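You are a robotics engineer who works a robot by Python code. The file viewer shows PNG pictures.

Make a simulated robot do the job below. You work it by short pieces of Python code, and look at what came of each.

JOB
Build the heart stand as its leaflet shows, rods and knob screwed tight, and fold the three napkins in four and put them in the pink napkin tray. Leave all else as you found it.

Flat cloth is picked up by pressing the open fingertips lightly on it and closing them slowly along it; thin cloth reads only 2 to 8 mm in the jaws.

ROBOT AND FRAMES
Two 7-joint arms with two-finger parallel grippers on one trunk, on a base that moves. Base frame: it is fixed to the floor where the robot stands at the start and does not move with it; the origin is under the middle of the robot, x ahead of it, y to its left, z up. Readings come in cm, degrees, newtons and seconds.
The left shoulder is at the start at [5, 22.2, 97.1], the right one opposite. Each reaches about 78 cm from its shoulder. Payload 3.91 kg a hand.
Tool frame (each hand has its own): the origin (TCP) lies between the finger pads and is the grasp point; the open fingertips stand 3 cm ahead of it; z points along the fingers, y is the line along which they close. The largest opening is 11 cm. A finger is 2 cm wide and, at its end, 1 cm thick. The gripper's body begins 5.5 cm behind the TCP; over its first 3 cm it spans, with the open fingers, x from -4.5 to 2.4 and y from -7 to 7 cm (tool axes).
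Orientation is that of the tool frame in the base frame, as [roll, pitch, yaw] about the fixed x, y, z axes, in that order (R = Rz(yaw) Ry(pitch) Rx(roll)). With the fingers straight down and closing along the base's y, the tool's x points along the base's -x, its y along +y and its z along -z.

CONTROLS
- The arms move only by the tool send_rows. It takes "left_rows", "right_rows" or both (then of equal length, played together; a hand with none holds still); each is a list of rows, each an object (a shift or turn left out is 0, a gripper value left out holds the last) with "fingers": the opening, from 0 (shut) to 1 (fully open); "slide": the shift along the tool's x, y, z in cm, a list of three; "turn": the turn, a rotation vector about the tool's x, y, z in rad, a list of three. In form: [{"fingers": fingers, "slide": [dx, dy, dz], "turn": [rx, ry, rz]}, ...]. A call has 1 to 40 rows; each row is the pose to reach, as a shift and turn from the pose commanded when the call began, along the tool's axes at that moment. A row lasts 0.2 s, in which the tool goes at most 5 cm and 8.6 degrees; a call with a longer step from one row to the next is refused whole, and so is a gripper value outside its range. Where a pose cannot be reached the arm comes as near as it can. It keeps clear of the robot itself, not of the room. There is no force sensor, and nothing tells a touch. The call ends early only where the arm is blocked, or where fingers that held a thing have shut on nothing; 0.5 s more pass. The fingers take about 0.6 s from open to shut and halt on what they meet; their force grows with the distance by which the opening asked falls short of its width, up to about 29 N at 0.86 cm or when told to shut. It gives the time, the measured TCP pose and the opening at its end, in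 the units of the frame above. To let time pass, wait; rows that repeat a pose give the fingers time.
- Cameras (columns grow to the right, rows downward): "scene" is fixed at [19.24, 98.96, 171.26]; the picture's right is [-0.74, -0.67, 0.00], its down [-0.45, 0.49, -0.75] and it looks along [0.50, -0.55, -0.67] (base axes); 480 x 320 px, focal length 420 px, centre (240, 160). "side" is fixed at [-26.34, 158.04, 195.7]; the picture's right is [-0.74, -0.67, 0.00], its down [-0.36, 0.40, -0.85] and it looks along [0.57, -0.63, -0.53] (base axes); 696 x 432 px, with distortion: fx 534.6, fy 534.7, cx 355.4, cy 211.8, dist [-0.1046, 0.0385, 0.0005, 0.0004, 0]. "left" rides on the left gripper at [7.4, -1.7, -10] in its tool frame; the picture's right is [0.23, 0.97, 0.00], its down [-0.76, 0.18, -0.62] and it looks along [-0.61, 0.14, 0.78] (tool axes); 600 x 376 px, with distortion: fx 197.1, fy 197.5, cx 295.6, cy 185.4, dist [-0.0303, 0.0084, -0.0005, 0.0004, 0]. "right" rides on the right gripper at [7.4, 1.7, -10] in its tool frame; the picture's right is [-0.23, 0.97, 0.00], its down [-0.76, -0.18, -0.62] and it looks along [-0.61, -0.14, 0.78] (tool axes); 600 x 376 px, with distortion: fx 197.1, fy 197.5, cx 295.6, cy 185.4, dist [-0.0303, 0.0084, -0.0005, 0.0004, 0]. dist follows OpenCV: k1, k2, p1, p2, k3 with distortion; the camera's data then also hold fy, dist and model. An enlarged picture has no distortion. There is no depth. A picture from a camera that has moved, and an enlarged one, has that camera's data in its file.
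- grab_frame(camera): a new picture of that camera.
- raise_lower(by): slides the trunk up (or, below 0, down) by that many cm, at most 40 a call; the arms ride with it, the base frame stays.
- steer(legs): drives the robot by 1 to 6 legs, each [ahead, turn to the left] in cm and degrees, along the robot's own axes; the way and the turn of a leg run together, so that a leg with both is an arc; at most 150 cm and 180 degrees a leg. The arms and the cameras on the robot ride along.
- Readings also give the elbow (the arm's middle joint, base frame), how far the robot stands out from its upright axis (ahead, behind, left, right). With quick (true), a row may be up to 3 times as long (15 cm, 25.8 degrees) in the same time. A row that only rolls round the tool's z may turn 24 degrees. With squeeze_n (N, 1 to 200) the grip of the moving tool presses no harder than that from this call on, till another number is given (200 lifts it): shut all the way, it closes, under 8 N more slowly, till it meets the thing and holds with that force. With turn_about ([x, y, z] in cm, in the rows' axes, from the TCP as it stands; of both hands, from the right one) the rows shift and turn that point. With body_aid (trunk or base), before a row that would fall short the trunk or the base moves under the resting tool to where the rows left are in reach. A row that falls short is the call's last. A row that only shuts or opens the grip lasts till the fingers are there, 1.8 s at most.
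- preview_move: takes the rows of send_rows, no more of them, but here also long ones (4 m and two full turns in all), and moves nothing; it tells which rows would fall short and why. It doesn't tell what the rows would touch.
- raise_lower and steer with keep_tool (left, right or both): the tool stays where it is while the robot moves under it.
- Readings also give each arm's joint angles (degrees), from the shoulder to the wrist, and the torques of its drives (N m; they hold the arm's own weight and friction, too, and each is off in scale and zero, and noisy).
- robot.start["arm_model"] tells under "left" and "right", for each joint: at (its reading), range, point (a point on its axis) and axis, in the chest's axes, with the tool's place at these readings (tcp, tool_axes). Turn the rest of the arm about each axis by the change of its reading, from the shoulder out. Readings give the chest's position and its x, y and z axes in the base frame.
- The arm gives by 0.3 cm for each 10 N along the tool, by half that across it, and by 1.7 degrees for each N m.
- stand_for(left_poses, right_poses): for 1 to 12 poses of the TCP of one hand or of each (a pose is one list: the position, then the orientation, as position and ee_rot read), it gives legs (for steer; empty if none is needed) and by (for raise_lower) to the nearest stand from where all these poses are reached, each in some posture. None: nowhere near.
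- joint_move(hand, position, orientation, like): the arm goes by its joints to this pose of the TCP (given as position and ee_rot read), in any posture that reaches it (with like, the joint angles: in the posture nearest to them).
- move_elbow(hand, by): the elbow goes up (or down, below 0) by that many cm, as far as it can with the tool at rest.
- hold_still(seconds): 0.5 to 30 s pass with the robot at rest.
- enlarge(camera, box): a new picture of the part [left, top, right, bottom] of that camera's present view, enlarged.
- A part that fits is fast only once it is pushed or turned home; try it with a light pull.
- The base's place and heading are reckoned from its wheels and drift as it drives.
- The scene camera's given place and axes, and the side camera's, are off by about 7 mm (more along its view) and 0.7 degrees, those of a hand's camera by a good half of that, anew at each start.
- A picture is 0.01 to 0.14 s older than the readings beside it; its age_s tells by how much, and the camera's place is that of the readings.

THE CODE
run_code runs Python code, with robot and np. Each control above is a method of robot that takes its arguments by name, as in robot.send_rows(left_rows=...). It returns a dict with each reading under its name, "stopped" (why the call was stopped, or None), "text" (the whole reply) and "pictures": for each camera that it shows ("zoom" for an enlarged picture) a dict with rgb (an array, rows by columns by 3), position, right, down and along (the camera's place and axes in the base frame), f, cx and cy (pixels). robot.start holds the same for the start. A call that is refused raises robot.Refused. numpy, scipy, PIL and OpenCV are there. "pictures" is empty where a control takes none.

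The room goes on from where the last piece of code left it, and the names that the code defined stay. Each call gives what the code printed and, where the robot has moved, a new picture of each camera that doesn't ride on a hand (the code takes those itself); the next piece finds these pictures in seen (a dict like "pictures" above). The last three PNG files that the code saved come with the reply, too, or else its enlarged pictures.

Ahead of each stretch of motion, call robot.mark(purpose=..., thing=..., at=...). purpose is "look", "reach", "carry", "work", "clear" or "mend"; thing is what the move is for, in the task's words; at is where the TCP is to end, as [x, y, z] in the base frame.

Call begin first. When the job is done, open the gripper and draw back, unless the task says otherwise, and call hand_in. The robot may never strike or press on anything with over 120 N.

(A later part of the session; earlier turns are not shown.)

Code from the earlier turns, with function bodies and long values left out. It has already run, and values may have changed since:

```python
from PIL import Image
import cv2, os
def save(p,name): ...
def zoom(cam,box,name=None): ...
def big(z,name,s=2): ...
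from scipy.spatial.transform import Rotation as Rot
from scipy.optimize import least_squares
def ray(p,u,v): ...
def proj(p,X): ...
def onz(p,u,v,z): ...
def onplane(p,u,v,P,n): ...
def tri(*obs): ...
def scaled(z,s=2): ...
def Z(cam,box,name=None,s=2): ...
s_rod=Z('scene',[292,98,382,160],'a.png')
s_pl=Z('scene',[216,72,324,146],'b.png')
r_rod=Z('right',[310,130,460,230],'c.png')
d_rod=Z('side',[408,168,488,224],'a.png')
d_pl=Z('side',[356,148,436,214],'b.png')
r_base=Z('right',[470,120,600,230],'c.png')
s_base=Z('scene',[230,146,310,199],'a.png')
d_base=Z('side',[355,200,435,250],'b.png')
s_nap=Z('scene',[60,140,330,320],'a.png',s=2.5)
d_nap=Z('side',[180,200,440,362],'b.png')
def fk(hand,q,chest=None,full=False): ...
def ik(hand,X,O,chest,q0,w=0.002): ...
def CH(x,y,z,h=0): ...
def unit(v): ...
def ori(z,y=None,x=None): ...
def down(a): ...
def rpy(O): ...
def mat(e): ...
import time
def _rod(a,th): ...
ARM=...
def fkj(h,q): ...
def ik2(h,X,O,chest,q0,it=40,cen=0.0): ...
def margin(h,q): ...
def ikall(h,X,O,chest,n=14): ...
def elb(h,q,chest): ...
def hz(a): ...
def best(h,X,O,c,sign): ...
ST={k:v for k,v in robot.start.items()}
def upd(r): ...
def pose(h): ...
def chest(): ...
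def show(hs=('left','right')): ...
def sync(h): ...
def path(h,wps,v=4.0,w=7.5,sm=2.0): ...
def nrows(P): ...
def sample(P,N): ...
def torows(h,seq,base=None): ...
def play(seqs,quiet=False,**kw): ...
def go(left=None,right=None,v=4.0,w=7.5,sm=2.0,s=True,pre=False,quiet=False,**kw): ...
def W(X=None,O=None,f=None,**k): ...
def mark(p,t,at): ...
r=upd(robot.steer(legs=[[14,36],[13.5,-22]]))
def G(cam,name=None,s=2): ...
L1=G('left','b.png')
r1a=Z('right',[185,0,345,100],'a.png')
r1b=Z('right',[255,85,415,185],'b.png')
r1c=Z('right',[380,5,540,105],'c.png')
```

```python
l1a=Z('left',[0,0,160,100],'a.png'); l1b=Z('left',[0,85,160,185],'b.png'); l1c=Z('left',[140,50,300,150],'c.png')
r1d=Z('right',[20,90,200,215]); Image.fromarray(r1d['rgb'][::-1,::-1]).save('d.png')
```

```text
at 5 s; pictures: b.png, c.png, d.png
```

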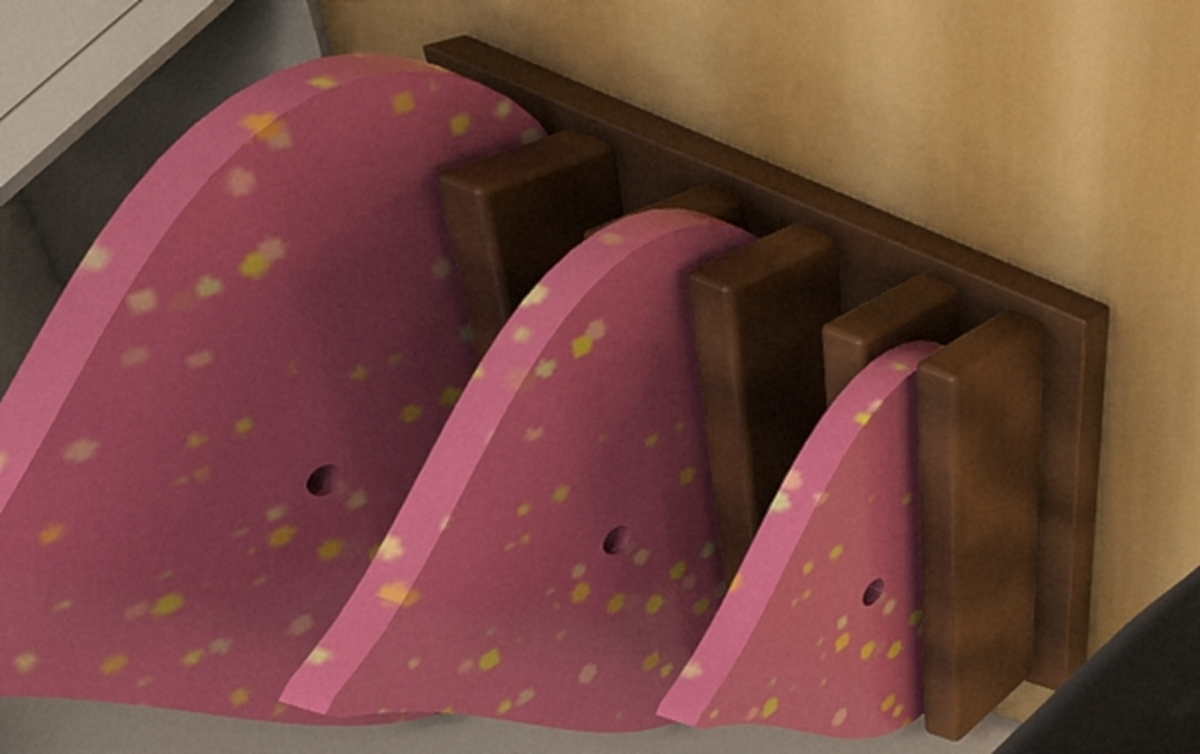

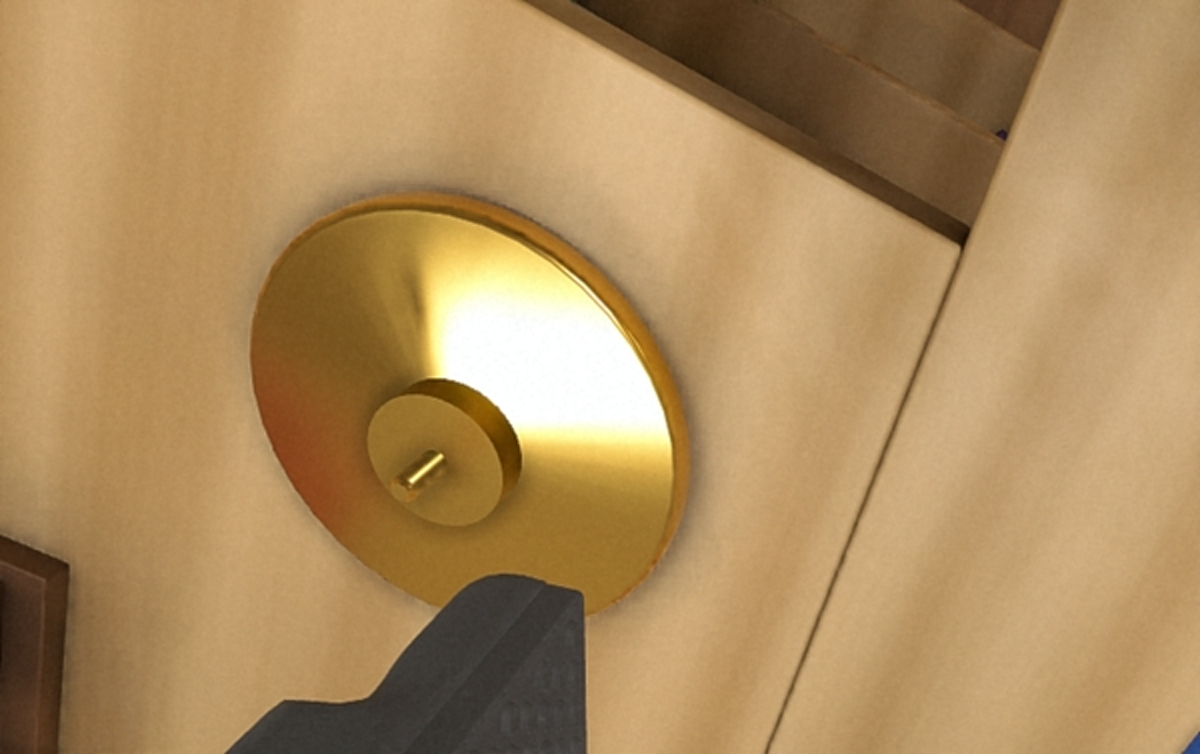

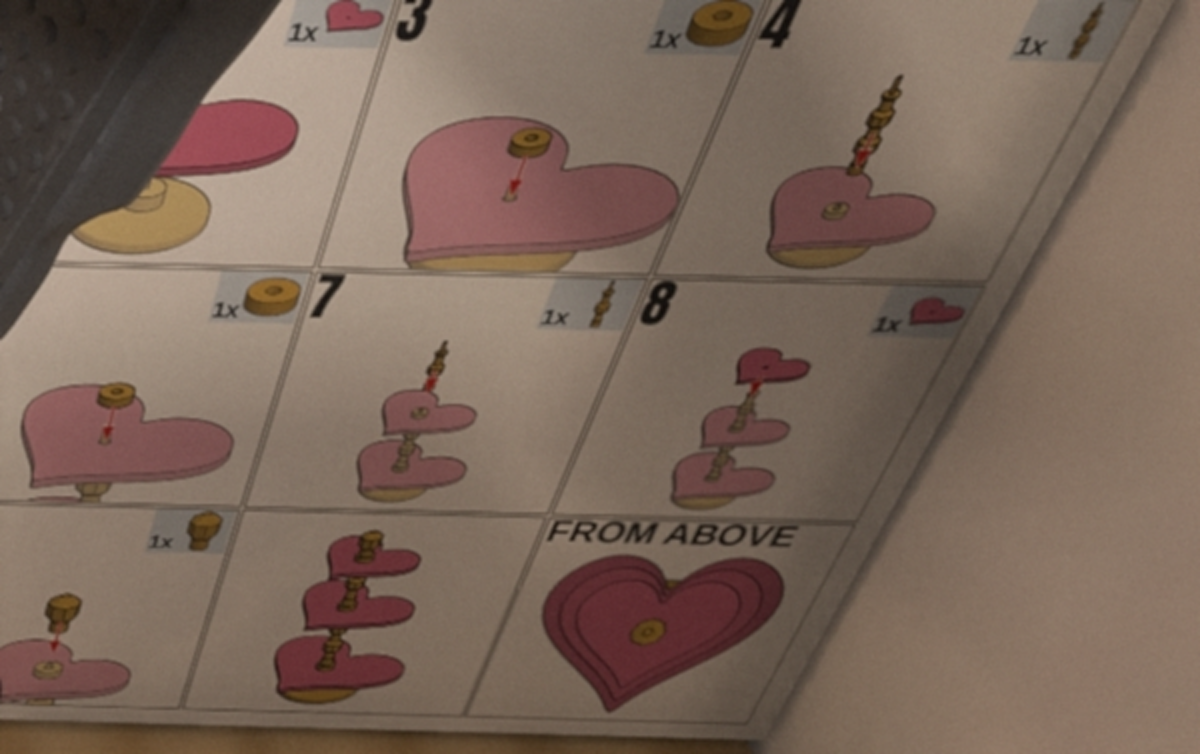

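View /workdir/runs/start0/a.png

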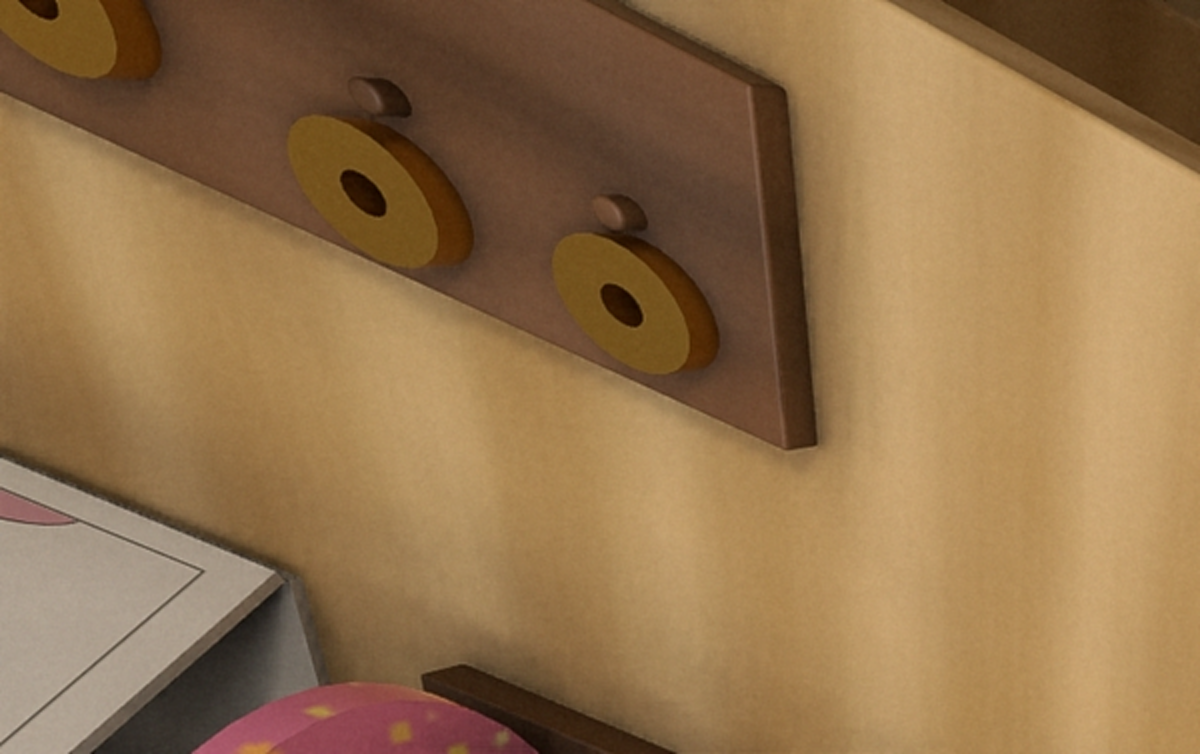

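```python
OBS=[]   # cam, pic, view id, stand, point, u, v, sigma
def add(cam,p,view,stand,d,sig=2.5):
    meta={k:v for k,v in p.items() if k!='rgb'}
    for n,uv in d.items(): OBS.append((cam,meta,view,stand,n,uv[0],uv[1],uv[2] if len(uv)>2 else sig))
def corr(p,c,vw=None,sd=None):
    A=np.c_[p['right'],p['down'],p['along']]; o=np.array(p['position'],float)
    o=o+A@c[:3]; A=A@cv2.Rodrigues(np.radians(c[3:]))[0]
    if vw is not None: o=o+vw[:3]; A=cv2.Rodrigues(np.radians(vw[3:]))[0]@A
    if sd is not None:
        Rz=cv2.Rodrigues(np.radians([0,0,sd[2]]))[0]; C=np.array([75,10,0.]); o=Rz@(o-C)+C+[sd[0],sd[1],0]; A=Rz@A
    q=dict(p); q.update(position=o,right=A[:,0],down=A[:,1],along=A[:,2]); return q
CAL={c:np.zeros(6) for c in ('scene','side','left','right')}; PT={}; VW={}; SD={}
SAMEZ=[]; VERT=[]; CUR=1; TOOLPT={}
from scipy.sparse import lil_matrix
def ba(verbose=True):
    names=sorted({o[4] for o in OBS}); views=sorted({o[2] for o in OBS if o[0] in('left','right')}); stands=sorted({o[3] for o in OBS if o[0] in('left','right') and o[3]!=CUR})
    for n in names:
        if n not in PT:
            ob=[(corr(o[1],CAL[o[0]]),o[5],o[6]) for o in OBS if o[4]==n]
            PT[n]=tri(*ob)[0] if len(ob)>1 else onz(*ob[0],81)
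    cams=list(CAL); ic={c:6*i for i,c in enumerate(cams)}; k=24
    iv={v:k+6*i for i,v in enumerate(views)}; k+=6*len(views); isd={s:k+3*i for i,s in enumerate(stands)}; k+=3*len(stands); ip={n:k+3*i for i,n in enumerate(names)}
    x0=np.concatenate([CAL[c] for c in cams]+[VW.get(v,np.zeros(6)) for v in views]+[SD.get(s,np.zeros(3)) for s in stands]+[PT[n] for n in names])
    groups={}
    for o in OBS: groups.setdefault(id(o[1]),[]).append(o)
    def f(x,det=False):
        r=[];D=[]
        for g in groups.values():
            cam,p,v,s=g[0][:4]; hand=cam in('left','right')
            q=corr(p,x[ic[cam]:ic[cam]+6],x[iv[v]:iv[v]+6] if hand else None,x[isd[s]:isd[s]+3] if hand and s!=CUR else None)
            uv=np.atleast_2d(proj(q,[x[ip[o[4]]:ip[o[4]]+3] for o in g])); e=uv-np.array([o[5:7] for o in g])
            r.append((e/np.array([[o[7]] for o in g])).ravel())
            if det: D+=[(o[0],o[2],o[4],ee) for o,ee in zip(g,e)]
        if det: return D
        for c in cams: r.append(x[ic[c]:ic[c]+6]/([.25]*3+[.25]*3 if c in('left','right') else [1.5]*3+[1.2]*3))
        for v in views: r.append(x[iv[v]:iv[v]+6]/([.05]*3+[.07]*3))
        for s in stands: r.append(x[isd[s]:isd[s]+3]/[3,3,3])
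        for g in SAMEZ:
            z=np.array([x[ip[n]+2] for n in g if n in ip]); r.append((z-z.mean())/0.03)
        for a,b in VERT:
            if a in ip and b in ip: r.append((x[ip[a]:ip[a]+2]-x[ip[b]:ip[b]+2])/0.02)
        return np.concatenate(r)
    s=least_squares(f,x0,loss='soft_l1',f_scale=1.5,max_nfev=25); x=s.x
    for c in cams: CAL[c]=x[ic[c]:ic[c]+6]
    for v in views: VW[v]=x[iv[v]:iv[v]+6]
    for t in stands: SD[t]=x[isd[t]:isd[t]+3]
    C=np.linalg.pinv(s.jac.T@s.jac); sg=np.sqrt(np.diag(C))
    for n in names: PT[n]=x[ip[n]:ip[n]+3]
    D=f(x,True); print('rms px',np.sqrt(np.mean([d[3]**2 for d in D])),'bad',[(d[1],d[2],d[3].round()) for d in D if np.abs(d[3]).max()>6])
    for c in cams: print(c,CAL[c],sg[ic[c]:ic[c]+6])
    print('stands',SD)
    if verbose:
        for n in names: print(n,PT[n],sg[ip[n]:ip[n]+3])
def C(cam,p): return corr(p,CAL[cam])
add('scene',s_base,'s',0,{'pin_tip':(461,177,4),'pin_foot':(458,239)}); add('side',d_base,'d',0,{'pin_tip':(670,319,4),'pin_foot':(667,401)})
add('right',r_base,'r0',0,{'pin_tip':(743,364,4),'pin_foot':(677,323),'board_nl_top':(126,164)})
add('scene',s_rod,'s',0,{'board_nl_top':(291,610),'board_fl_top':(114,514),'board_nr_top':(728,255),'sr_tip':(583,58),'sr_col':(574,111),'lr_tip':(526,44),'lr_col':(516,99),'knob':(622,141),'w1':(206,484),'w2':(283,418),'w3':(392,361),'p1':(249,508),'p2':(323,455),'p3':(395,395)})
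add('side',d_rod,'d',0,{'board_nl_top':(483,790),'board_fl_top':(270,692),'sr_tip':(834,154),'sr_col':(826,223),'lr_tip':(754,121),'lr_col':(748,194),'knob':(898,276),'w1':(381,653),'w2':(477,586),'w3':(614,528),'p1':(434,683),'p2':(526,624),'p3':(616,565)})
add('right',r_rod,'r0',0,{'board_nl_top':(1076,102),'board_nr_top':(147,255),'board_fr_top':(168,433),'sr_col':(439,475),'knob':(264,413,5)})
add('scene',s_pl,'s',0,{'hS':(344,399),'hM':(432,321),'hL':(518,244),'tS':(347,268),'tM':(439,158),'tL':(530,48),'tS2':(363,261),'tM2':(455,151),'tL2':(546,43),'rack_nl':(444,615),'rack_nr':(692,451),'rack_fl':(177,451)})
add('side',d_pl,'d',0,{'hS':(504,546),'hM':(613,457),'hL':(720,368),'tS':(510,375),'tM':(621,246),'tL':(731,119),'tS2':(528,367),'tM2':(639,239),'tL2':(748,112),'rack_nl':(632,806),'rack_nr':(943,631),'rack_fl':(289,635)})
add('scene',s_nap,'s',0,{'blue_fr':(675,280),'blue_nr':(959,507),'blue_nl':(626,793),'blue_fl':(349,505),'ext_r':(1107,419),'inner':(940,298)},sig=2)
add('side',d_nap,'d',0,{'blue_fr':(908,259),'blue_nr':(1177,425),'blue_nl':(889,614),'blue_fl':(622,423),'ext_r':(1312,361),'inner':(1157,274)})
add('right',r1a,'r1',1,{'board_fl_top':(1126,370),'board_fr_top':(131,358),'sr_tip':(222,172),'sr_col':(257,174),'lr_tip':(404,168),'lr_col':(431,171),'knob':(121,178),'w1':(1047,278),'w2':(866,285),'w3':(663,238),'p1':(1046,192),'p2':(878,190),'p3':(709,189)},sig=1.5)
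add('right',r1b,'r1',1,{'tS':(742,571),'tS2':(711,571),'tM':(566,622),'tM2':(534,621),'tL':(368,679),'tL2':(332,677),'rack_nl':(778,152),'rack_nr':(269,128)})
add('right',r1c,'r1',1,{'pin_tip':(401,388),'pin_foot':(354,378),'blue_fr':(976,530)},sig=2)
add('left',l1a,'l1',1,{'w1':(621,304),'w2':(363,192),'p1':(610,212),'p2':(366,94),'board_nl_top':(752,85),'board_fl_top':(785,449)})
add('left',l1b,'l1',1,{'hS':(873,592),'hM':(617,540),'hL':(322,480),'tS':(695,725),'tS2':(657,715),'tM':(327,715),'tM2':(281,701),'rack_nl':(1087,320),'rack_nr':(424,47)})
add('left',l1c,'l1',1,{'pin_tip':(402,486,4),'pin_foot':(435,459),'inner':(962,246)})
add('left',L1,'l1',1,{'blue_nr':(720,97),'blue_nl':(905,241),'blue_fr':(582,320)},sig=2)
SAMEZ+=[['w1','w2','w3'],['p1','p2','p3'],['board_nl_top','board_fl_top','board_nr_top','board_fr_top'],['rack_nl','rack_nr','rack_fl'],['ext_r','inner'],['blue_fr','blue_nr','blue_nl','blue_fl']]
VERT+=[('pin_tip','pin_foot'),('sr_tip','sr_col'),('lr_tip','lr_col')]
t=time.time(); ba(); print(time.time()-t)
```

```text
rms px 1.0539151801933808 bad [('r0', 'knob', array([-0., 10.]))]
scene [-0.05  0.12  0.88 -0.15 -0.03  0.39] [0.47 0.56 0.63 0.23 0.2  0.19]
side [ 0.16  0.19 -0.19 -0.09 -0.18  0.18] [0.69 0.71 1.08 0.19 0.19 0.18]
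left [ 0.08  0.01 -0.18 -0.4   0.17  0.12] [0.21 0.19 0.22 0.23 0.18 0.17]
right [-0.02  0.02  0.18 -0.02 -0.16 -0.02] [0.22 0.2  0.22 0.19 0.18 0.16]
stands {0: array([-0.11,  0.49,  0.42])}
blue_fl [82.82 68.46 80.18] [0.36 0.36 0.36]
blue_fr [81.09 43.36 80.18] [0.28 0.26 0.36]
blue_nl [58.1  69.94 80.18] [0.3  0.37 0.36]
blue_nr [56.31 44.97 80.19] [0.26 0.27 0.36]
board_fl_top [75.89  6.65 80.87] [0.25 0.23 0.34]
board_fr_top [ 75.19 -18.67  80.87] [0.26 0.33 0.34]
board_nl_top [69.02  6.82 80.86] [0.23 0.23 0.33]
board_nr_top [ 68.3  -18.5   80.87] [0.26 0.33 0.34]
ext_r [53.77 33.7  79.89] [0.28 0.3  0.4 ]
hL [93.    0.12 88.73] [0.44 0.44 0.44]
hM [93.23  5.21 87.54] [0.38 0.34 0.39]
hS [93.49 10.22 86.34] [0.35 0.29 0.37]
inner [67.63 32.89 79.88] [0.25 0.22 0.39]
knob [ 71.81 -16.12  85.16] [0.25 0.31 0.33]
lr_col [71.99 -8.16 90.95] [0.23 0.26 0.29]
lr_tip [72.   -8.16 93.09] [0.23 0.26 0.29]
p1 [72.37  4.3  81.48] [0.24 0.23 0.33]
p2 [72.25  0.32 81.48] [0.24 0.25 0.33]
p3 [72.16 -3.68 81.48] [0.24 0.26 0.33]
pin_foot [76.93 22.87 83.32] [0.25 0.21 0.33]
pin_tip [76.94 22.87 85.41] [0.25 0.21 0.32]
rack_fl [100.83  11.99  81.04] [0.37 0.28 0.35]
rack_nl [86.1  12.78 81.04] [0.28 0.23 0.35]
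rack_nr [85.23 -2.09 81.04] [0.28 0.27 0.35]
sr_col [ 71.9  -12.16  88.42] [0.24 0.28 0.3 ]
sr_tip [ 71.91 -12.16  90.53] [0.24 0.28 0.3 ]
tL [92.87  0.3  97.74] [0.29 0.25 0.28]
tL2 [92.83 -0.54 97.66] [0.29 0.25 0.28]
tM [93.14  5.31 95.07] [0.28 0.24 0.29]
tM2 [93.08  4.51 95.05] [0.28 0.24 0.29]
tS [93.36 10.3  92.47] [0.29 0.23 0.3 ]
tS2 [93.35  9.5  92.45] [0.29 0.23 0.3 ]
w1 [73.99  4.42 81.75] [0.24 0.23 0.33]
w2 [74.04  0.03 81.76] [0.24 0.25 0.33]
w3 [73.05 -4.83 81.76] [0.25 0.26 0.33]
2.401275157928467
at 5 s; pictures: none, as the robot has not moved
```

```python
nH=unit([0.045,1,-0.015]); uH=unit(np.cross(nH,[0,0,1])); vH=np.cross(uH,nH); print(uH,vH)
out={'L':[(531,48),(556,100),(590,168),(640,240),(675,300),(697,360),(697,410),(680,450)],'M':[(440,158),(465,220),(510,288),(550,345),(578,410),(582,460)],'S':[(348,267),(372,322),(410,380),(445,440),(463,490)]}
for k in 'LMS':
    Pp=[onplane(C('scene',s_pl),*q,PT['h'+k],nH)-PT['h'+k] for q in out[k]]
    print(k,[(round(float(np.degrees(np.arctan2(-p@uH,p@vH)))),round(float(np.linalg.norm(p)),2)) for p in Pp])
def Opk(th): 
    th=np.radians(th); return ori(np.sin(th)*uH-np.cos(th)*vH,y=-nH)
Opick=Opk(52)
Xpre=PT['hL']-0.4*nH-(6.5+13)*Opick[:,2]
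q,e=ik2('right',Xpre,Opick,chest(),[98,47,-100,99,46,-68,-102],cen=5); print(Xpre,q,e,elb('right',q,chest()))
for a in np.linspace(0,1,6):
    qq=np.array(ST['right_joint angles'])*(1-a)+q*a; print(fk('right',qq,chest())[0],elb('right',qq,chest()))
Xr=np.array([63,43,91.]); Or=ori(hz(-35),y=[0,0,1])
for Ot in (Or,ori(hz(-35),y=[0,0,-1]),ori(hz(-35),x=[0,0,1]),ori(hz(-35),x=[0,0,-1])):
    print([ (q.round(),elb('left',q,chest()).round()) for q in ikall('left',Xr,Ot,chest())])
    go(left=W(Xr,Ot),pre=True)
```

```text
[ 1.   -0.04  0.  ] [0.   0.01 1.  ]
L [(1, 9.05), (12, 7.47), (34, 6.1), (64, 6.76), (82, 8.05), (97, 9.34), (110, 10.09), (123, 10.55)]
M [(1, 7.63), (16, 5.65), (49, 5.21), (73, 6.3), (94, 7.61), (109, 8.41)]
S [(1, 6.26), (18, 4.57), (53, 4.31), (82, 5.33), (100, 6.38)]
[ 77.64   0.59 100.74] [110.92  47.55 -97.94 123.43  53.89 -89.26 -90.  ] 2.7974095480984613e-14 [ 59.18 -27.22 112.54]
[ 80.44  -0.9  115.35] [ 57.14 -15.04 124.82]
[ 81.58  13.02 113.  ] [ 58.53 -17.49 122.46]
[ 81.78  20.23 117.18] [ 59.44 -19.96 119.98]
[ 84.67  18.41 118.12] [ 59.86 -22.42 117.43]
[ 85.09  11.01 110.68] [ 59.77 -24.84 114.92]
[ 77.64   0.59 100.74] [ 59.18 -27.22 112.54]
[(array([  52.,   87.,  -80.,  118., -136.,  -27.,  118.]), array([ 22.,  62., 103.])), (array([ 66.,  87., -95., 118.,  45.,  28., -64.]), array([ 23.,  62., 103.])), (array([ -5.,  27.,  19., 118., -80.,  56.,  35.]), array([22., 46., 79.])), (array([  27.,   86.,  -54.,  118., -140.,  -26.,  120.]), array([ 22.,  62., 102.]))]
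23 rows: left hand would fall short: row 17, 18, 19, 20, 21, 22, 23 (row 17: joint 5, 7 at its end (1 is at the shoulder); short by 0.8 cm and 6.0 degrees; another posture of the arm reaches the last pose; with body_aid the robot looks for a place from which the rows are in reach)
[(array([ -6.,  30.,  18., 118., 102., -52.,  34.]), array([22., 47., 80.])), (array([  49.,   87.,  -78.,  118., -136.,  -27.,  -62.]), array([ 22.,  62., 103.])), (array([ 48.,  87., -76., 118.,  43.,  27., 118.]), array([ 22.,  62., 103.])), (array([ -1.,  83., -24., 118.,  31.,  24., 128.]), array([ 21.,  61., 101.])), (array([  -7.,   32.,   17.,  118.,  -76.,   50., -146.]), array([21., 48., 80.])), (array([ -13.,   55.,    6.,  118.,  -48.,   29., -164.]), array([19., 56., 88.]))]
15 rows: left hand would fall short: row 12 (row 12: joint 7 at its end (1 is at the shoulder); short by 0.6 cm and 3.0 degrees; another posture of the arm reaches the last pose; with body_aid the robot looks for a place from which the rows are in reach)
[(array([ -5.,  28.,  19., 118., 101., -55., 125.]), array([22., 46., 79.])), (array([  46.,   87.,  -74.,  118., -137.,  -27.,   28.]), array([ 22.,  62., 103.])), (array([ -12.,   77.,   -9.,  118.,   12.,   21., -125.]), array([20., 61., 98.])), (array([-14.,  67.,  -1., 118., -19.,  22., -99.]), array([19., 59., 93.])), (array([ -5.,  27.,  19., 118., -80.,  56., -55.]), array([22., 46., 79.])), (array([  19.,   86.,  -46.,  118., -141.,  -26.,   31.]), array([ 22.,  62., 102.]))]
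22 rows: every row is in reach
[(array([-11.,  46.,  11., 118., 117., -37., -64.]), array([19., 53., 84.])), (array([  4.,  84., -29., 118.,  34.,  24.,  36.]), array([ 21.,  61., 101.])), (array([-14.,  69.,  -1., 118., -15.,  21.,  78.]), array([19., 59., 94.])), (array([ -3.,  23.,  21., 118., -83.,  60., 126.]), array([24., 44., 78.])), (array([  19.,   86.,  -46.,  118., -141.,  -26., -148.]), array([ 22.,  62., 102.])), (array([-44., 106.,   6., 118.,  68.,  41.,  11.]), array([ 27.,  62., 110.]))]
16 rows: left hand would fall short: row 13 (row 13: joint 7 at its end (1 is at the shoulder); short by 1.5 cm and 7.0 degrees; another posture of the arm reaches the last pose; with body_aid the robot looks for a place from which the rows are in reach)
at 5 s; pictures: scene, side
```

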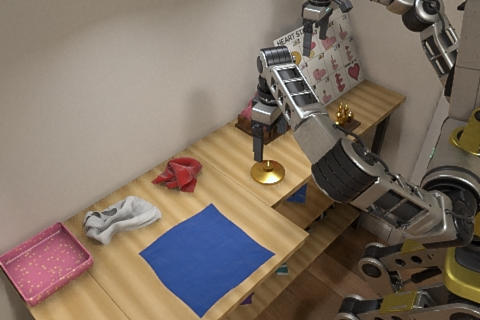

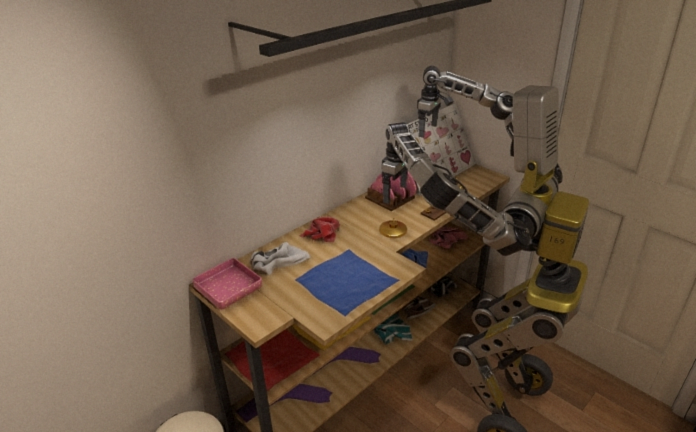

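```python
q,e=ik2('right',Xpre,Opick,chest(),[98,47,-90,120,46,-85,-95]); print(q)
mark('reach','large heart',Xpre)
r=upd(robot.joint_move(hand='right',position=[float(a) for a in Xpre],orientation=[float(a) for a in rpy(Opick)],like=[float(a) for a in q])); show('right')
R2=G('right','a.png')
```

```text
[102.3   47.87 -88.22 123.43  50.77 -94.   -93.66]
right [77.61, 0.58, 100.73] [178.7, -51.9, -1.4] w 11.01 q [100.9, 48.0, -86.5, 123.6, 50.3, -94.7, -94.4] tq [9.21, -0.94, 5.97, -0.9, -0.77, 0.07, -0.07] elb [60.0, -27.2, 109.2]
t 10.3 stopped None base [25.3, 9.24, 12.3] chest [25.55, 9.37, 105.08]
at 10 s; pictures: scene, side, a.png
```

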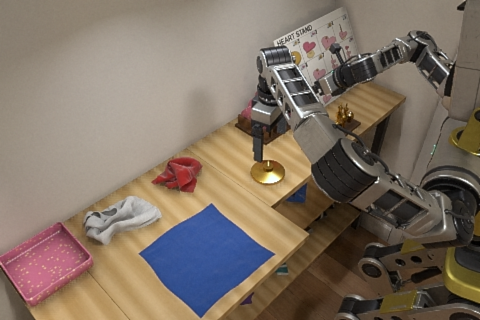

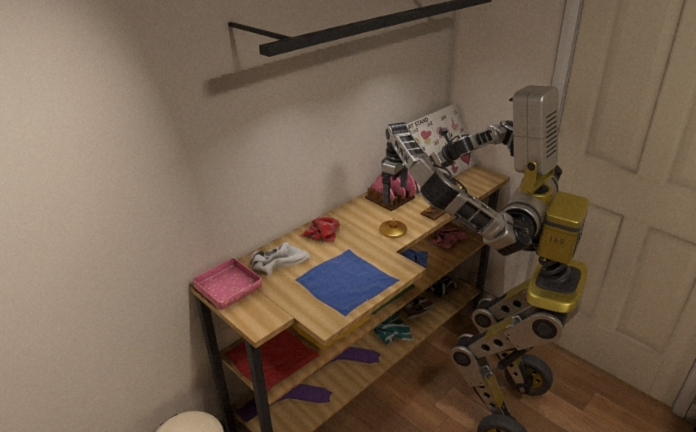

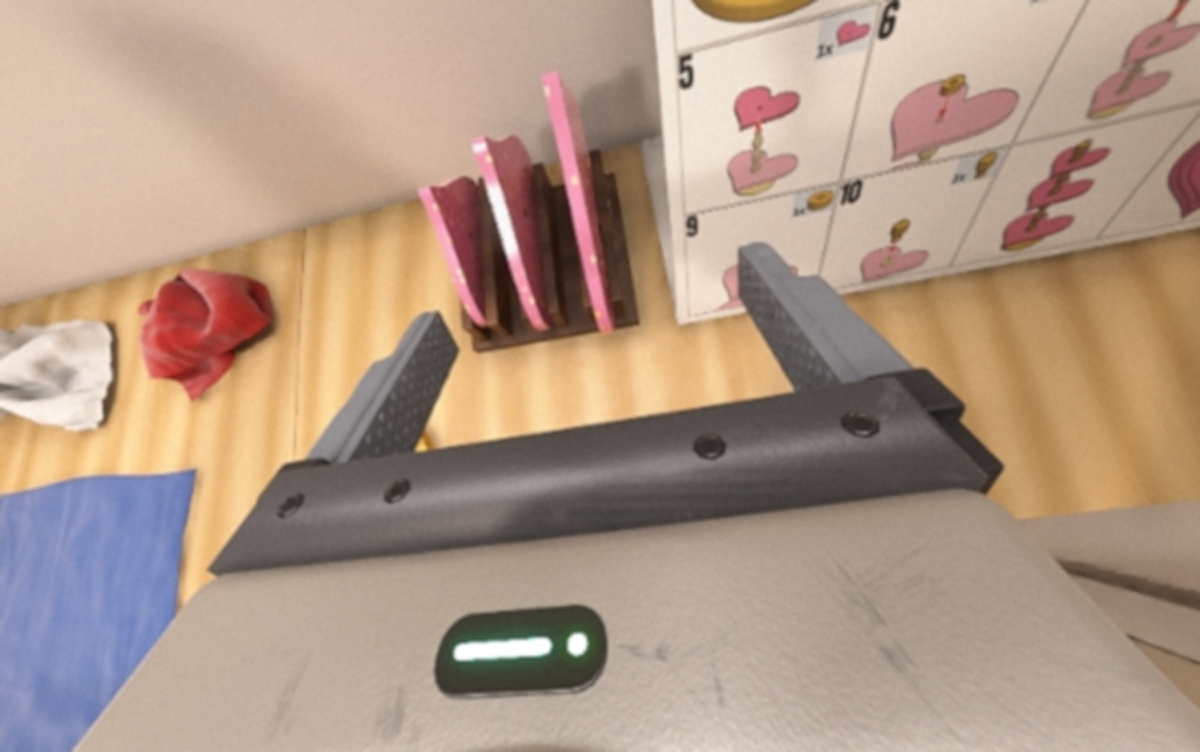

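```python
r2a=Z('right',[160,25,400,175],'a.png'); r2b=Z('right',[50,120,260,252],'b.png'); s2=Z('scene',[300,45,390,105],'c.png')
for n in ['tS','tS2','tM','tM2','tL','tL2','rack_nl','rack_nr']: print(n,proj(C('right',r2a),PT[n]))
print(proj(C('right',r2b),PT['blue_fr']))
X,O=pose('right'); print(proj(C('scene',s2),[X+O@p for p in np.array([[0,5.5,3],[0,-5.5,3],[2.4,-7,-5.5],[-4.5,-7,-5.5],[7.4,1.7,-10]])]))
```

```text
tS [271.51 369.32]
tS2 [299.74 362.26]
tM [405.25 247.06]
tM2 [438.05 239.84]
tL [583.13  82.69]
tL2 [625.04  74.82]
rack_nl [404.77 760.53]
rack_nr [813.5  689.38]
[300.63 654.95]
[[196.33 394.46]
 [-33.91 544.59]
 [102.61 419.67]
 [208.23 648.34]
 [338.82  83.67]]
at 10 s; pictures: a.png, b.png, c.png
```

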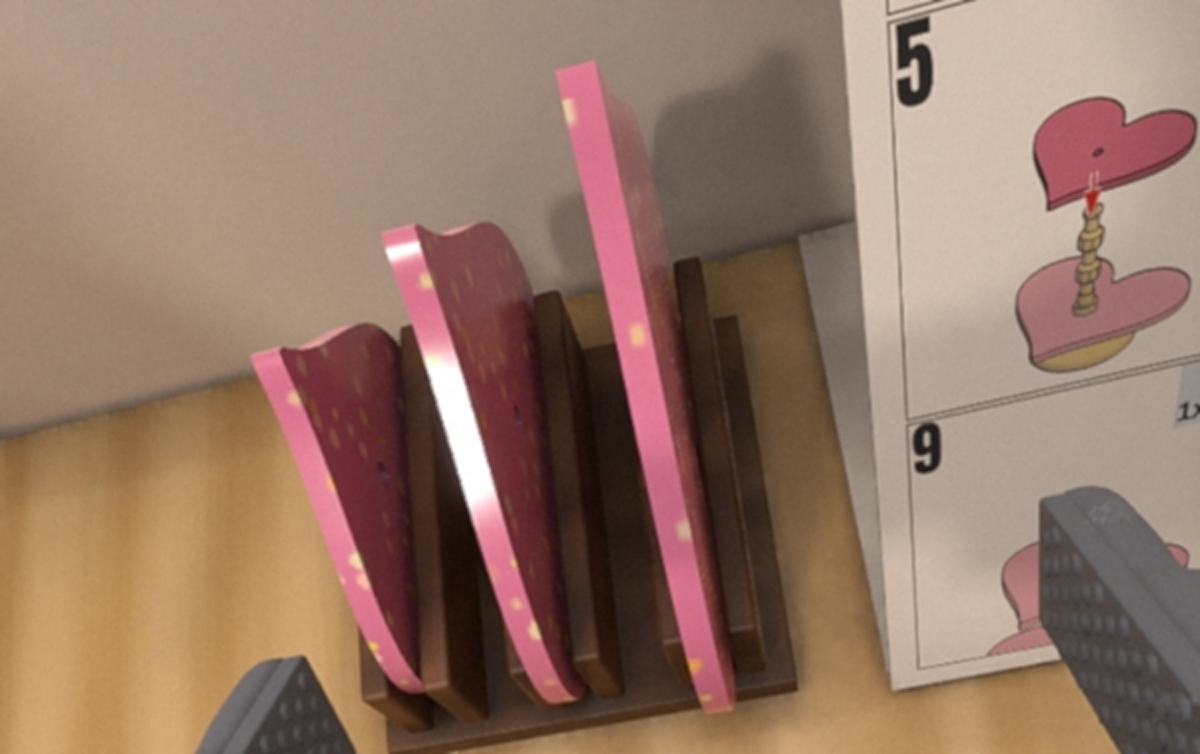

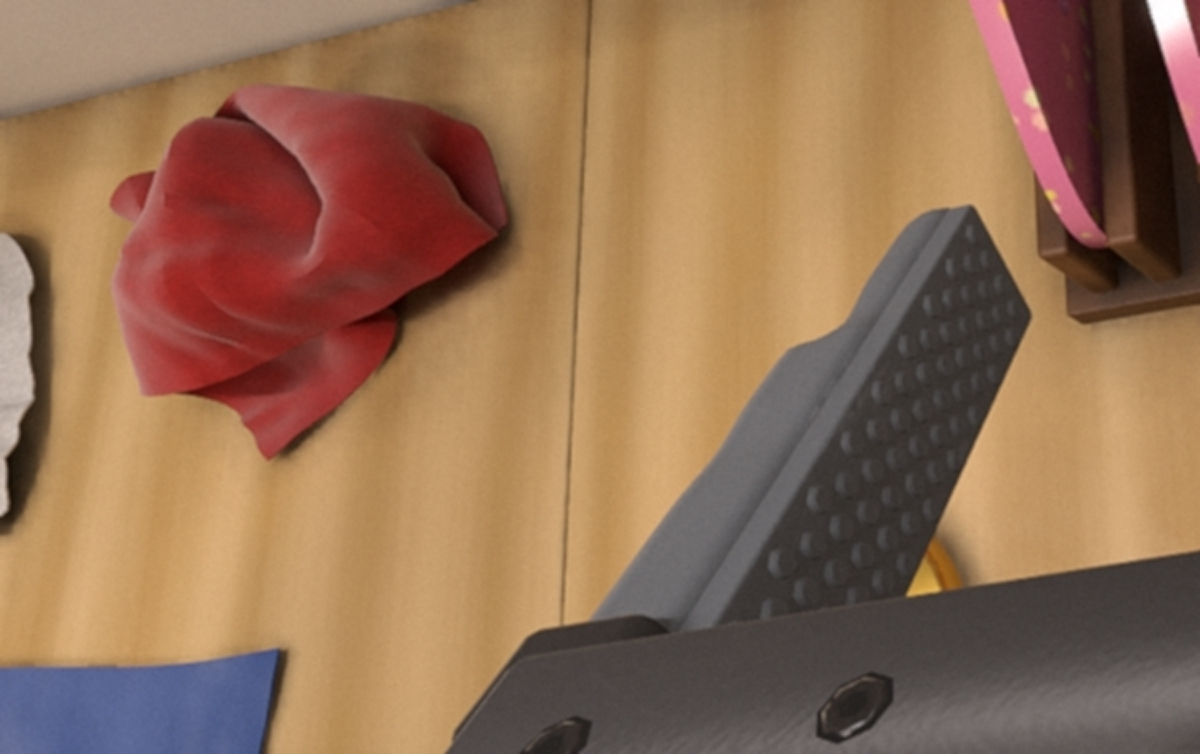

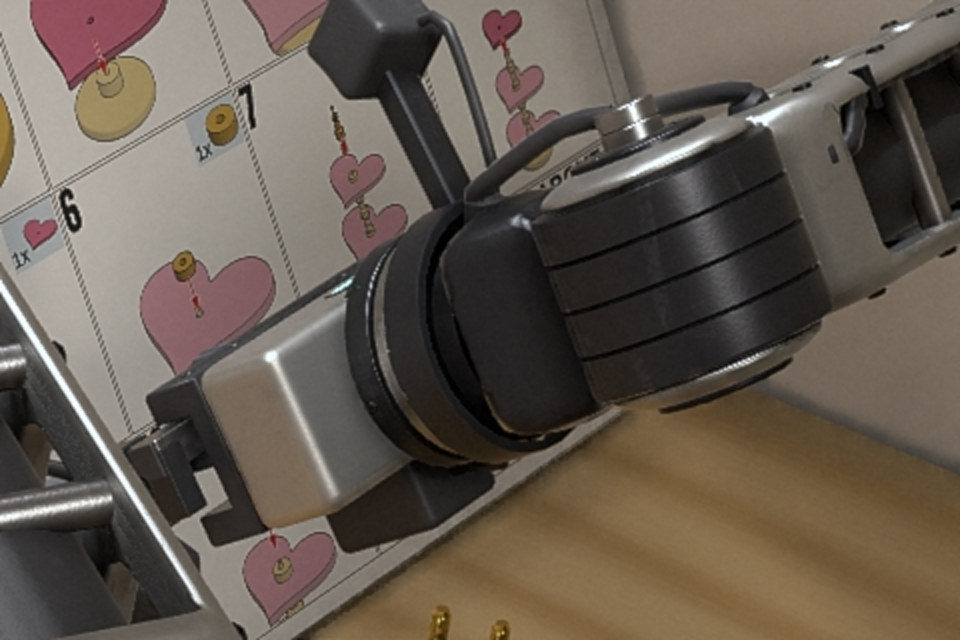

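```python
MOUNT={}
for h in ('left','right'):
    p=robot.start['pictures'][h]; O=ARM[h]['O']; X=np.array(robot.start[h+'_position'])
    MOUNT[h]=(O.T@(p['position']-X),O.T@np.c_[p['right'],p['down'],p['along']]); print(MOUNT[h])
def intool(h,p):
    q=dict(p); t,A=MOUNT[h]; q.update(position=t,right=A[:,0],down=A[:,1],along=A[:,2]); return q
def toolof(h,p):
    t,A=MOUNT[h]; O=Rot.from_matrix(np.c_[p['right'],p['down'],p['along']]@A.T).as_matrix(); return p['position']-O@t,O
rf1=Z('right',[180,135,280,198],'a.png'); rf2=Z('right',[340,110,440,173],'b.png')
lf=Z('left',[170,110,410,230],'c.png')
print(proj(intool('right',rf1),[[1,-5.5,3],[-1,-5.5,3]]),proj(intool('right',rf2),[[1,5.5,3],[-1,5.5,3]]),proj(intool('left',lf),[[1,-5.5,3],[-1,-5.5,3],[1,5.5,3],[-1,5.5,3]]))
```

```text
(array([  7.3 ,  -1.81, -10.01]), array([[ 0.23, -0.76, -0.61],
       [ 0.97,  0.18,  0.14],
       [-0.  , -0.62,  0.78]]))
(array([  7.36,   1.66, -10.13]), array([[-0.23, -0.76, -0.61],
       [ 0.97, -0.18, -0.14],
       [-0.  , -0.62,  0.78]]))
[[527.89 280.42]
 [656.16 521.6 ]] [[356.6  210.54]
 [355.1  504.65]] [[264.75 165.96]
 [264.61 290.53]
 [995.25 322.61]
 [940.53 423.41]]
at 10 s; pictures: a.png, b.png, c.png
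```

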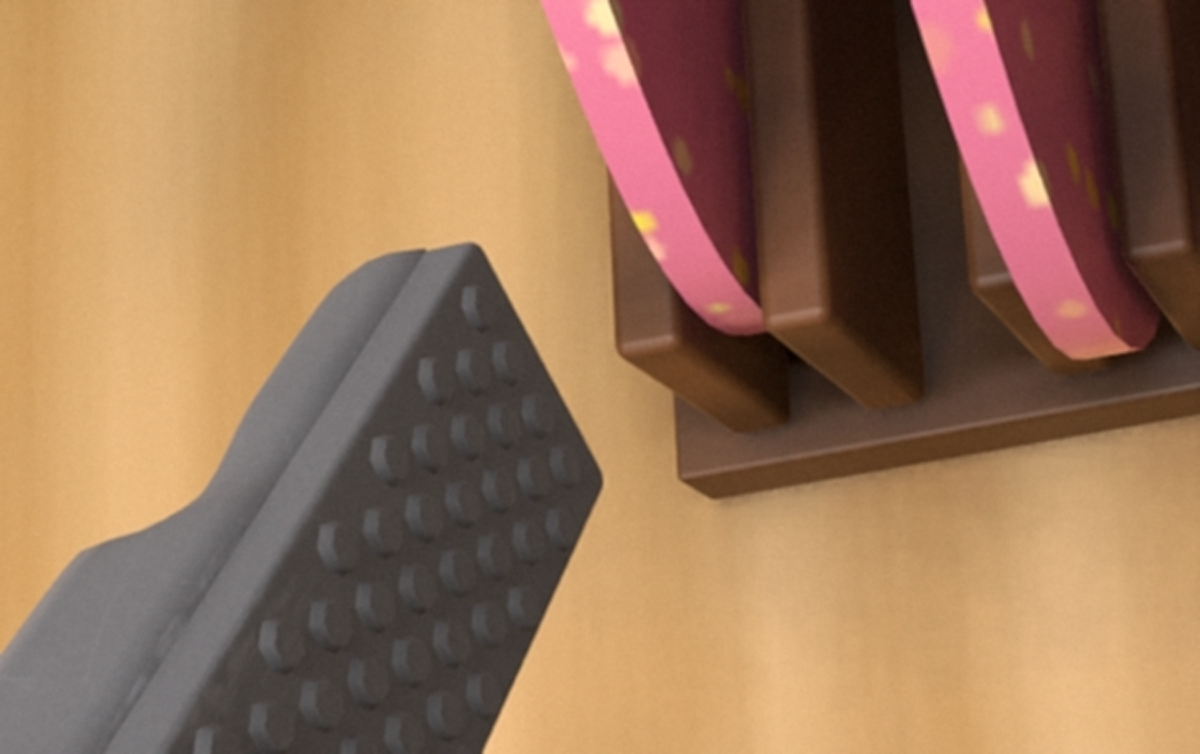

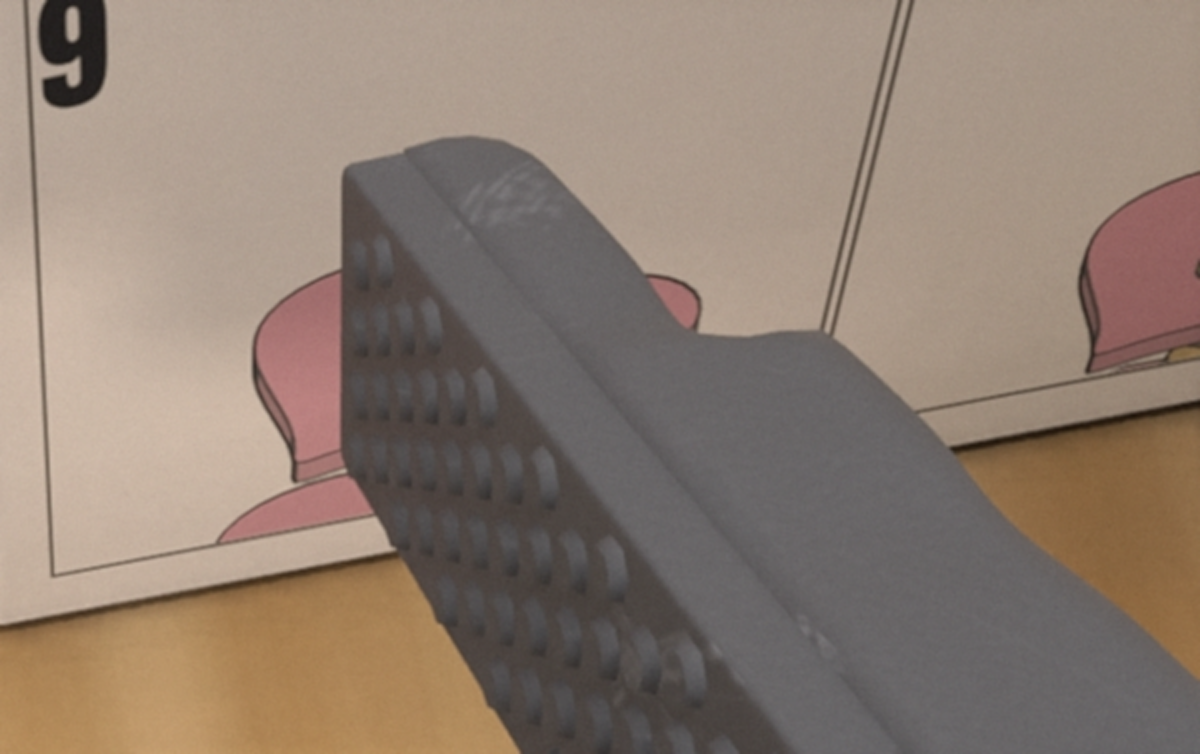

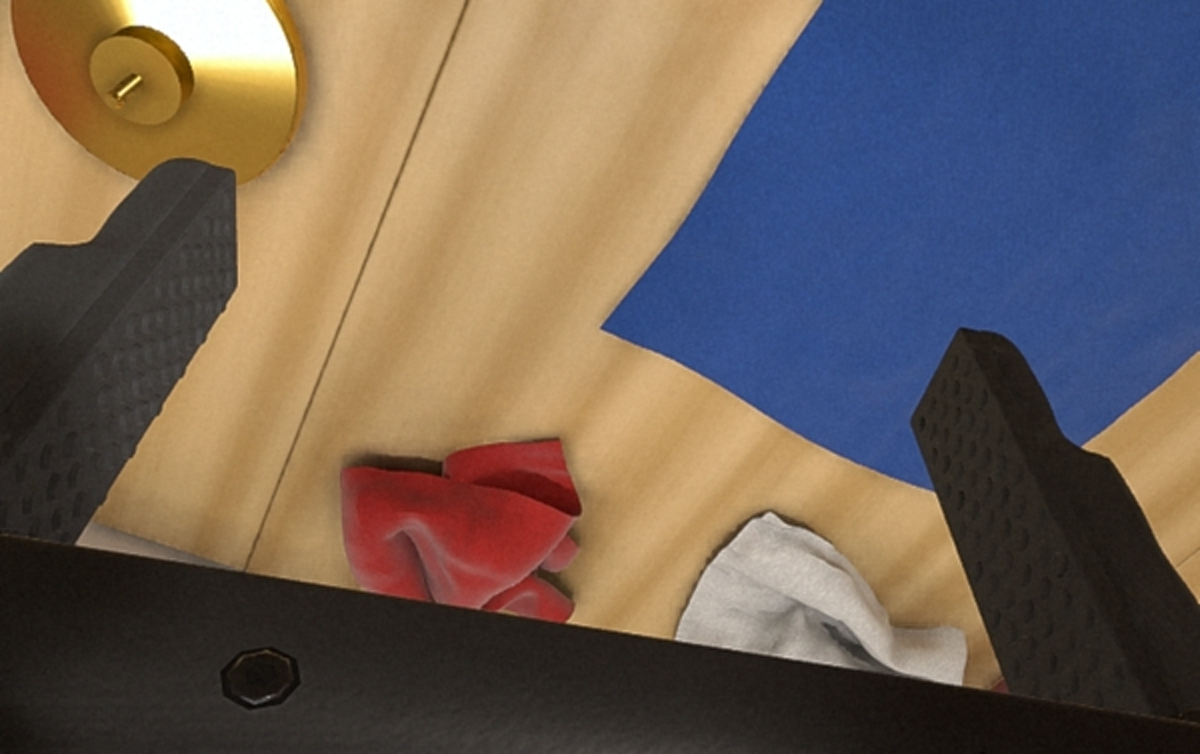

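```python
FO=[]
def addf(h,p,lst,w=None):
    meta={k:v for k,v in intool(h,p).items() if k!='rgb'}
    for sx,sy,u,v in lst: FO.append((h,meta,sx,sy,u,v,(w or 11.01)/2))
addf('right',rf1,[(1,-1,477,238),(-1,-1,604,481)]); addf('right',rf2,[(1,1,343,163),(-1,1,343,466)])
addf('left',lf,[(1,-1,236,169),(-1,-1,238,288),(1,1,960,327),(-1,1,910,422)])
FG=np.array([1,0,3.])
import inspect
def ba(verbose=True):
    global FG
    names=sorted({o[4] for o in OBS}); views=sorted({o[2] for o in OBS if o[0] in('left','right')}); stands=sorted({o[3] for o in OBS if o[0] in('left','right') and o[3]!=CUR})
    for n in names:
        if n not in PT:
            ob=[(corr(o[1],CAL[o[0]]),o[5],o[6]) for o in OBS if o[4]==n]
            PT[n]=tri(*ob)[0] if len(ob)>1 else onz(*ob[0],81)
    cams=list(CAL); ic={c:6*i for i,c in enumerate(cams)}; k=27
    iv={v:k+6*i for i,v in enumerate(views)}; k+=6*len(views); isd={s:k+3*i for i,s in enumerate(stands)}; k+=3*len(stands); ip={n:k+3*i for i,n in enumerate(names)}
    x0=np.concatenate([CAL[c] for c in cams]+[FG]+[VW.get(v,np.zeros(6)) for v in views]+[SD.get(s,np.zeros(3)) for s in stands]+[PT[n] for n in names])
    groups={}
    for o in OBS: groups.setdefault(id(o[1]),[]).append(o)
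    def f(x,det=False):
        r=[];D=[]
        for g in groups.values():
            cam,p,v,s=g[0][:4]; hand=cam in('left','right')
            q=corr(p,x[ic[cam]:ic[cam]+6],x[iv[v]:iv[v]+6] if hand else None,x[isd[s]:isd[s]+3] if hand and s!=CUR else None)
            uv=np.atleast_2d(proj(q,[x[ip[o[4]]:ip[o[4]]+3] for o in g])); e=uv-np.array([o[5:7] for o in g])
            r.append((e/np.array([[o[7]] for o in g])).ravel())
            if det: D+=[(o[0],o[2],o[4],ee) for o,ee in zip(g,e)]
        fg=x[24:27]
        for h,p,sx,sy,u,v,hw in FO:
            e=proj(corr(p,x[ic[h]:ic[h]+6]),[sx*fg[0],sy*(hw+fg[1]),fg[2]])-[u,v]; r.append(e/3)
            if det: D.append((h,'fing',(sx,sy),e))
        if det: return D
        r.append((fg-[1,0,3])/[.1,.08,.08])
        for c in cams: r.append(x[ic[c]:ic[c]+6]/([.25]*3+[.25]*3 if c in('left','right') else [1.5]*3+[1.2]*3))
        for v in views: r.append(x[iv[v]:iv[v]+6]/([.05]*3+[.07]*3))
        for s in stands: r.append(x[isd[s]:isd[s]+3]/[3,3,3])
        for g in SAMEZ:
            z=np.array([x[ip[n]+2] for n in g if n in ip]); r.append((z-z.mean())/0.03)
        for a,b in VERT:
            if a in ip and b in ip: r.append((x[ip[a]:ip[a]+2]-x[ip[b]:ip[b]+2])/0.02)
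        return np.concatenate(r)
    s=least_squares(f,x0,loss='soft_l1',f_scale=1.5,max_nfev=25); x=s.x; FG=x[24:27]
    for c in cams: CAL[c]=x[ic[c]:ic[c]+6]
    for v in views: VW[v]=x[iv[v]:iv[v]+6]
    for t in stands: SD[t]=x[isd[t]:isd[t]+3]
    Cv=np.linalg.pinv(s.jac.T@s.jac); sg=np.sqrt(np.diag(Cv))
    for n in names: PT[n]=x[ip[n]:ip[n]+3]
    D=f(x,True); print('rms px',np.sqrt(np.mean([d[3]**2 for d in D])),'bad',[(d[1],d[2],d[3].round()) for d in D if np.abs(d[3]).max()>6])
    for c in cams: print(c,CAL[c],sg[ic[c]:ic[c]+6])
    print('stands',SD,'finger',FG)
    for n in (names if verbose is True else verbose or []): print(n,PT[n],sg[ip[n]:ip[n]+3])
add('right',r2a,'r2',1,{'tS':(251,356),'tS2':(281,349),'tM':(383,233),'tM2':(416,225),'tL':(555,71),'tL2':(596,61),'rack_nr':(795,674)})
add('right',r2b,'r2',1,{'blue_fr':(280,649)}); add('right',rf1,'r2',1,{'rack_nl':(679,479)},sig=4)
ba()
```

```text
rms px 1.1042258002322503 bad [('r0', 'knob', array([0., 9.]))]
scene [ 0.26  0.52  0.21 -0.12 -0.32  0.16] [0.38 0.52 0.36 0.22 0.16 0.14]
side [ 0.91  0.62 -1.3  -0.07 -0.49 -0.01] [0.55 0.65 0.57 0.18 0.15 0.14]
left [ 0.35 -0.11 -0.18 -0.5   0.43 -0.19] [0.05 0.07 0.16 0.18 0.14 0.1 ]
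right [ 0.22  0.22  0.33  0.    0.02 -0.32] [0.02 0.06 0.16 0.11 0.08 0.08]
stands {0: array([-0.22,  0.23,  0.39])} finger [ 0.98 -0.    2.99]
blue_fl [82.65 69.06 79.9 ] [0.21 0.21 0.21]
blue_fr [81.07 43.8  79.9 ] [0.12 0.13 0.21]
blue_nl [57.77 70.39 79.9 ] [0.17 0.2  0.21]
blue_nr [56.14 45.28 79.9 ] [0.14 0.16 0.21]
board_fl_top [76.09  6.89 80.6 ] [0.1  0.06 0.2 ]
board_fr_top [ 75.54 -18.58  80.6 ] [0.11 0.1  0.21]
board_nl_top [69.18  7.02 80.59] [0.09 0.07 0.2 ]
board_nr_top [ 68.62 -18.45  80.6 ] [0.13 0.12 0.21]
ext_r [53.68 33.94 79.61] [0.17 0.22 0.28]
hL [93.33  0.43 88.51] [0.35 0.36 0.36]
hM [93.53  5.54 87.31] [0.27 0.25 0.31]
hS [93.76 10.59 86.11] [0.23 0.18 0.28]
inner [67.6  33.21 79.61] [0.13 0.1  0.28]
knob [ 72.13 -16.04  84.92] [0.1  0.1  0.22]
lr_col [72.27 -8.02 90.73] [0.09 0.07 0.2 ]
lr_tip [72.27 -8.02 92.88] [0.09 0.07 0.19]
p1 [72.57  4.51 81.21] [0.09 0.06 0.2 ]
p2 [72.47  0.5  81.21] [0.09 0.06 0.2 ]
p3 [72.4  -3.52 81.22] [0.1  0.07 0.2 ]
pin_foot [77.03 23.19 83.06] [0.1  0.07 0.2 ]
pin_tip [77.04 23.19 85.17] [0.1  0.07 0.19]
rack_fl [101.13  12.41  80.78] [0.19 0.15 0.21]
rack_nl [86.31 13.11 80.78] [0.11 0.06 0.21]
rack_nr [85.56 -1.85 80.78] [0.12 0.07 0.21]
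sr_col [ 72.2  -12.05  88.19] [0.09 0.08 0.2 ]
sr_tip [ 72.2  -12.05  90.31] [0.09 0.08 0.2 ]
tL [93.17  0.64 97.55] [0.14 0.06 0.19]
tL2 [93.14 -0.2  97.5 ] [0.14 0.06 0.19]
tM [93.44  5.63 94.88] [0.13 0.06 0.18]
tM2 [93.39  4.83 94.86] [0.13 0.06 0.19]
tS [93.64 10.65 92.27] [0.12 0.06 0.19]
tS2 [93.64  9.84 92.23] [0.13 0.06 0.19]
w1 [74.19  4.64 81.49] [0.09 0.06 0.2 ]
w2 [74.27  0.23 81.49] [0.1  0.06 0.2 ]
w3 [73.3  -4.67 81.5 ] [0.1  0.07 0.2 ]
at 10 s; pictures: none, as the robot has not moved
```

```python
TZ=79.8
nH=unit([0.045,1,-0.018]); uH=unit(np.cross(nH,[0,0,1])); vH=np.cross(uH,nH)
Opick=Opk(52)
hL=(PT['tL']+PT['tL2'])/2-9.02*vH; hL[0]=PT['hL'][0]-0.02
Xg=hL-6.35*Opick[:,2]; print(hL,Xg)
mark('reach','large heart',Xg)
go(right=[W(Xg-5*Opick[:,2],Opick,f=0.3,v=3),W(Xg,v=2)])
G('right','a.png'); Z('left',[0,70,180,190],'b.png');
```

```text
[93.31  0.06 88.51] [88.31  0.35 92.41]
right [88.43, 0.29, 92.43] [178.2, -51.9, -1.3] w 3.36 q [90.3, 43.4, -92.2, 100.9, 38.7, -75.6, -100.4] tq [11.59, -1.01, 6.92, 0.46, -0.74, 0.09, 0.02] elb [61.6, -25.1, 105.1]
t 12.3 stopped None base [25.3, 9.24, 12.3] chest [25.56, 9.38, 105.09]
right err [ 0.12 -0.06  0.02] [-0.08  0.09 -0.14]
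at 12 s; pictures: scene, side, a.png, b.png
```

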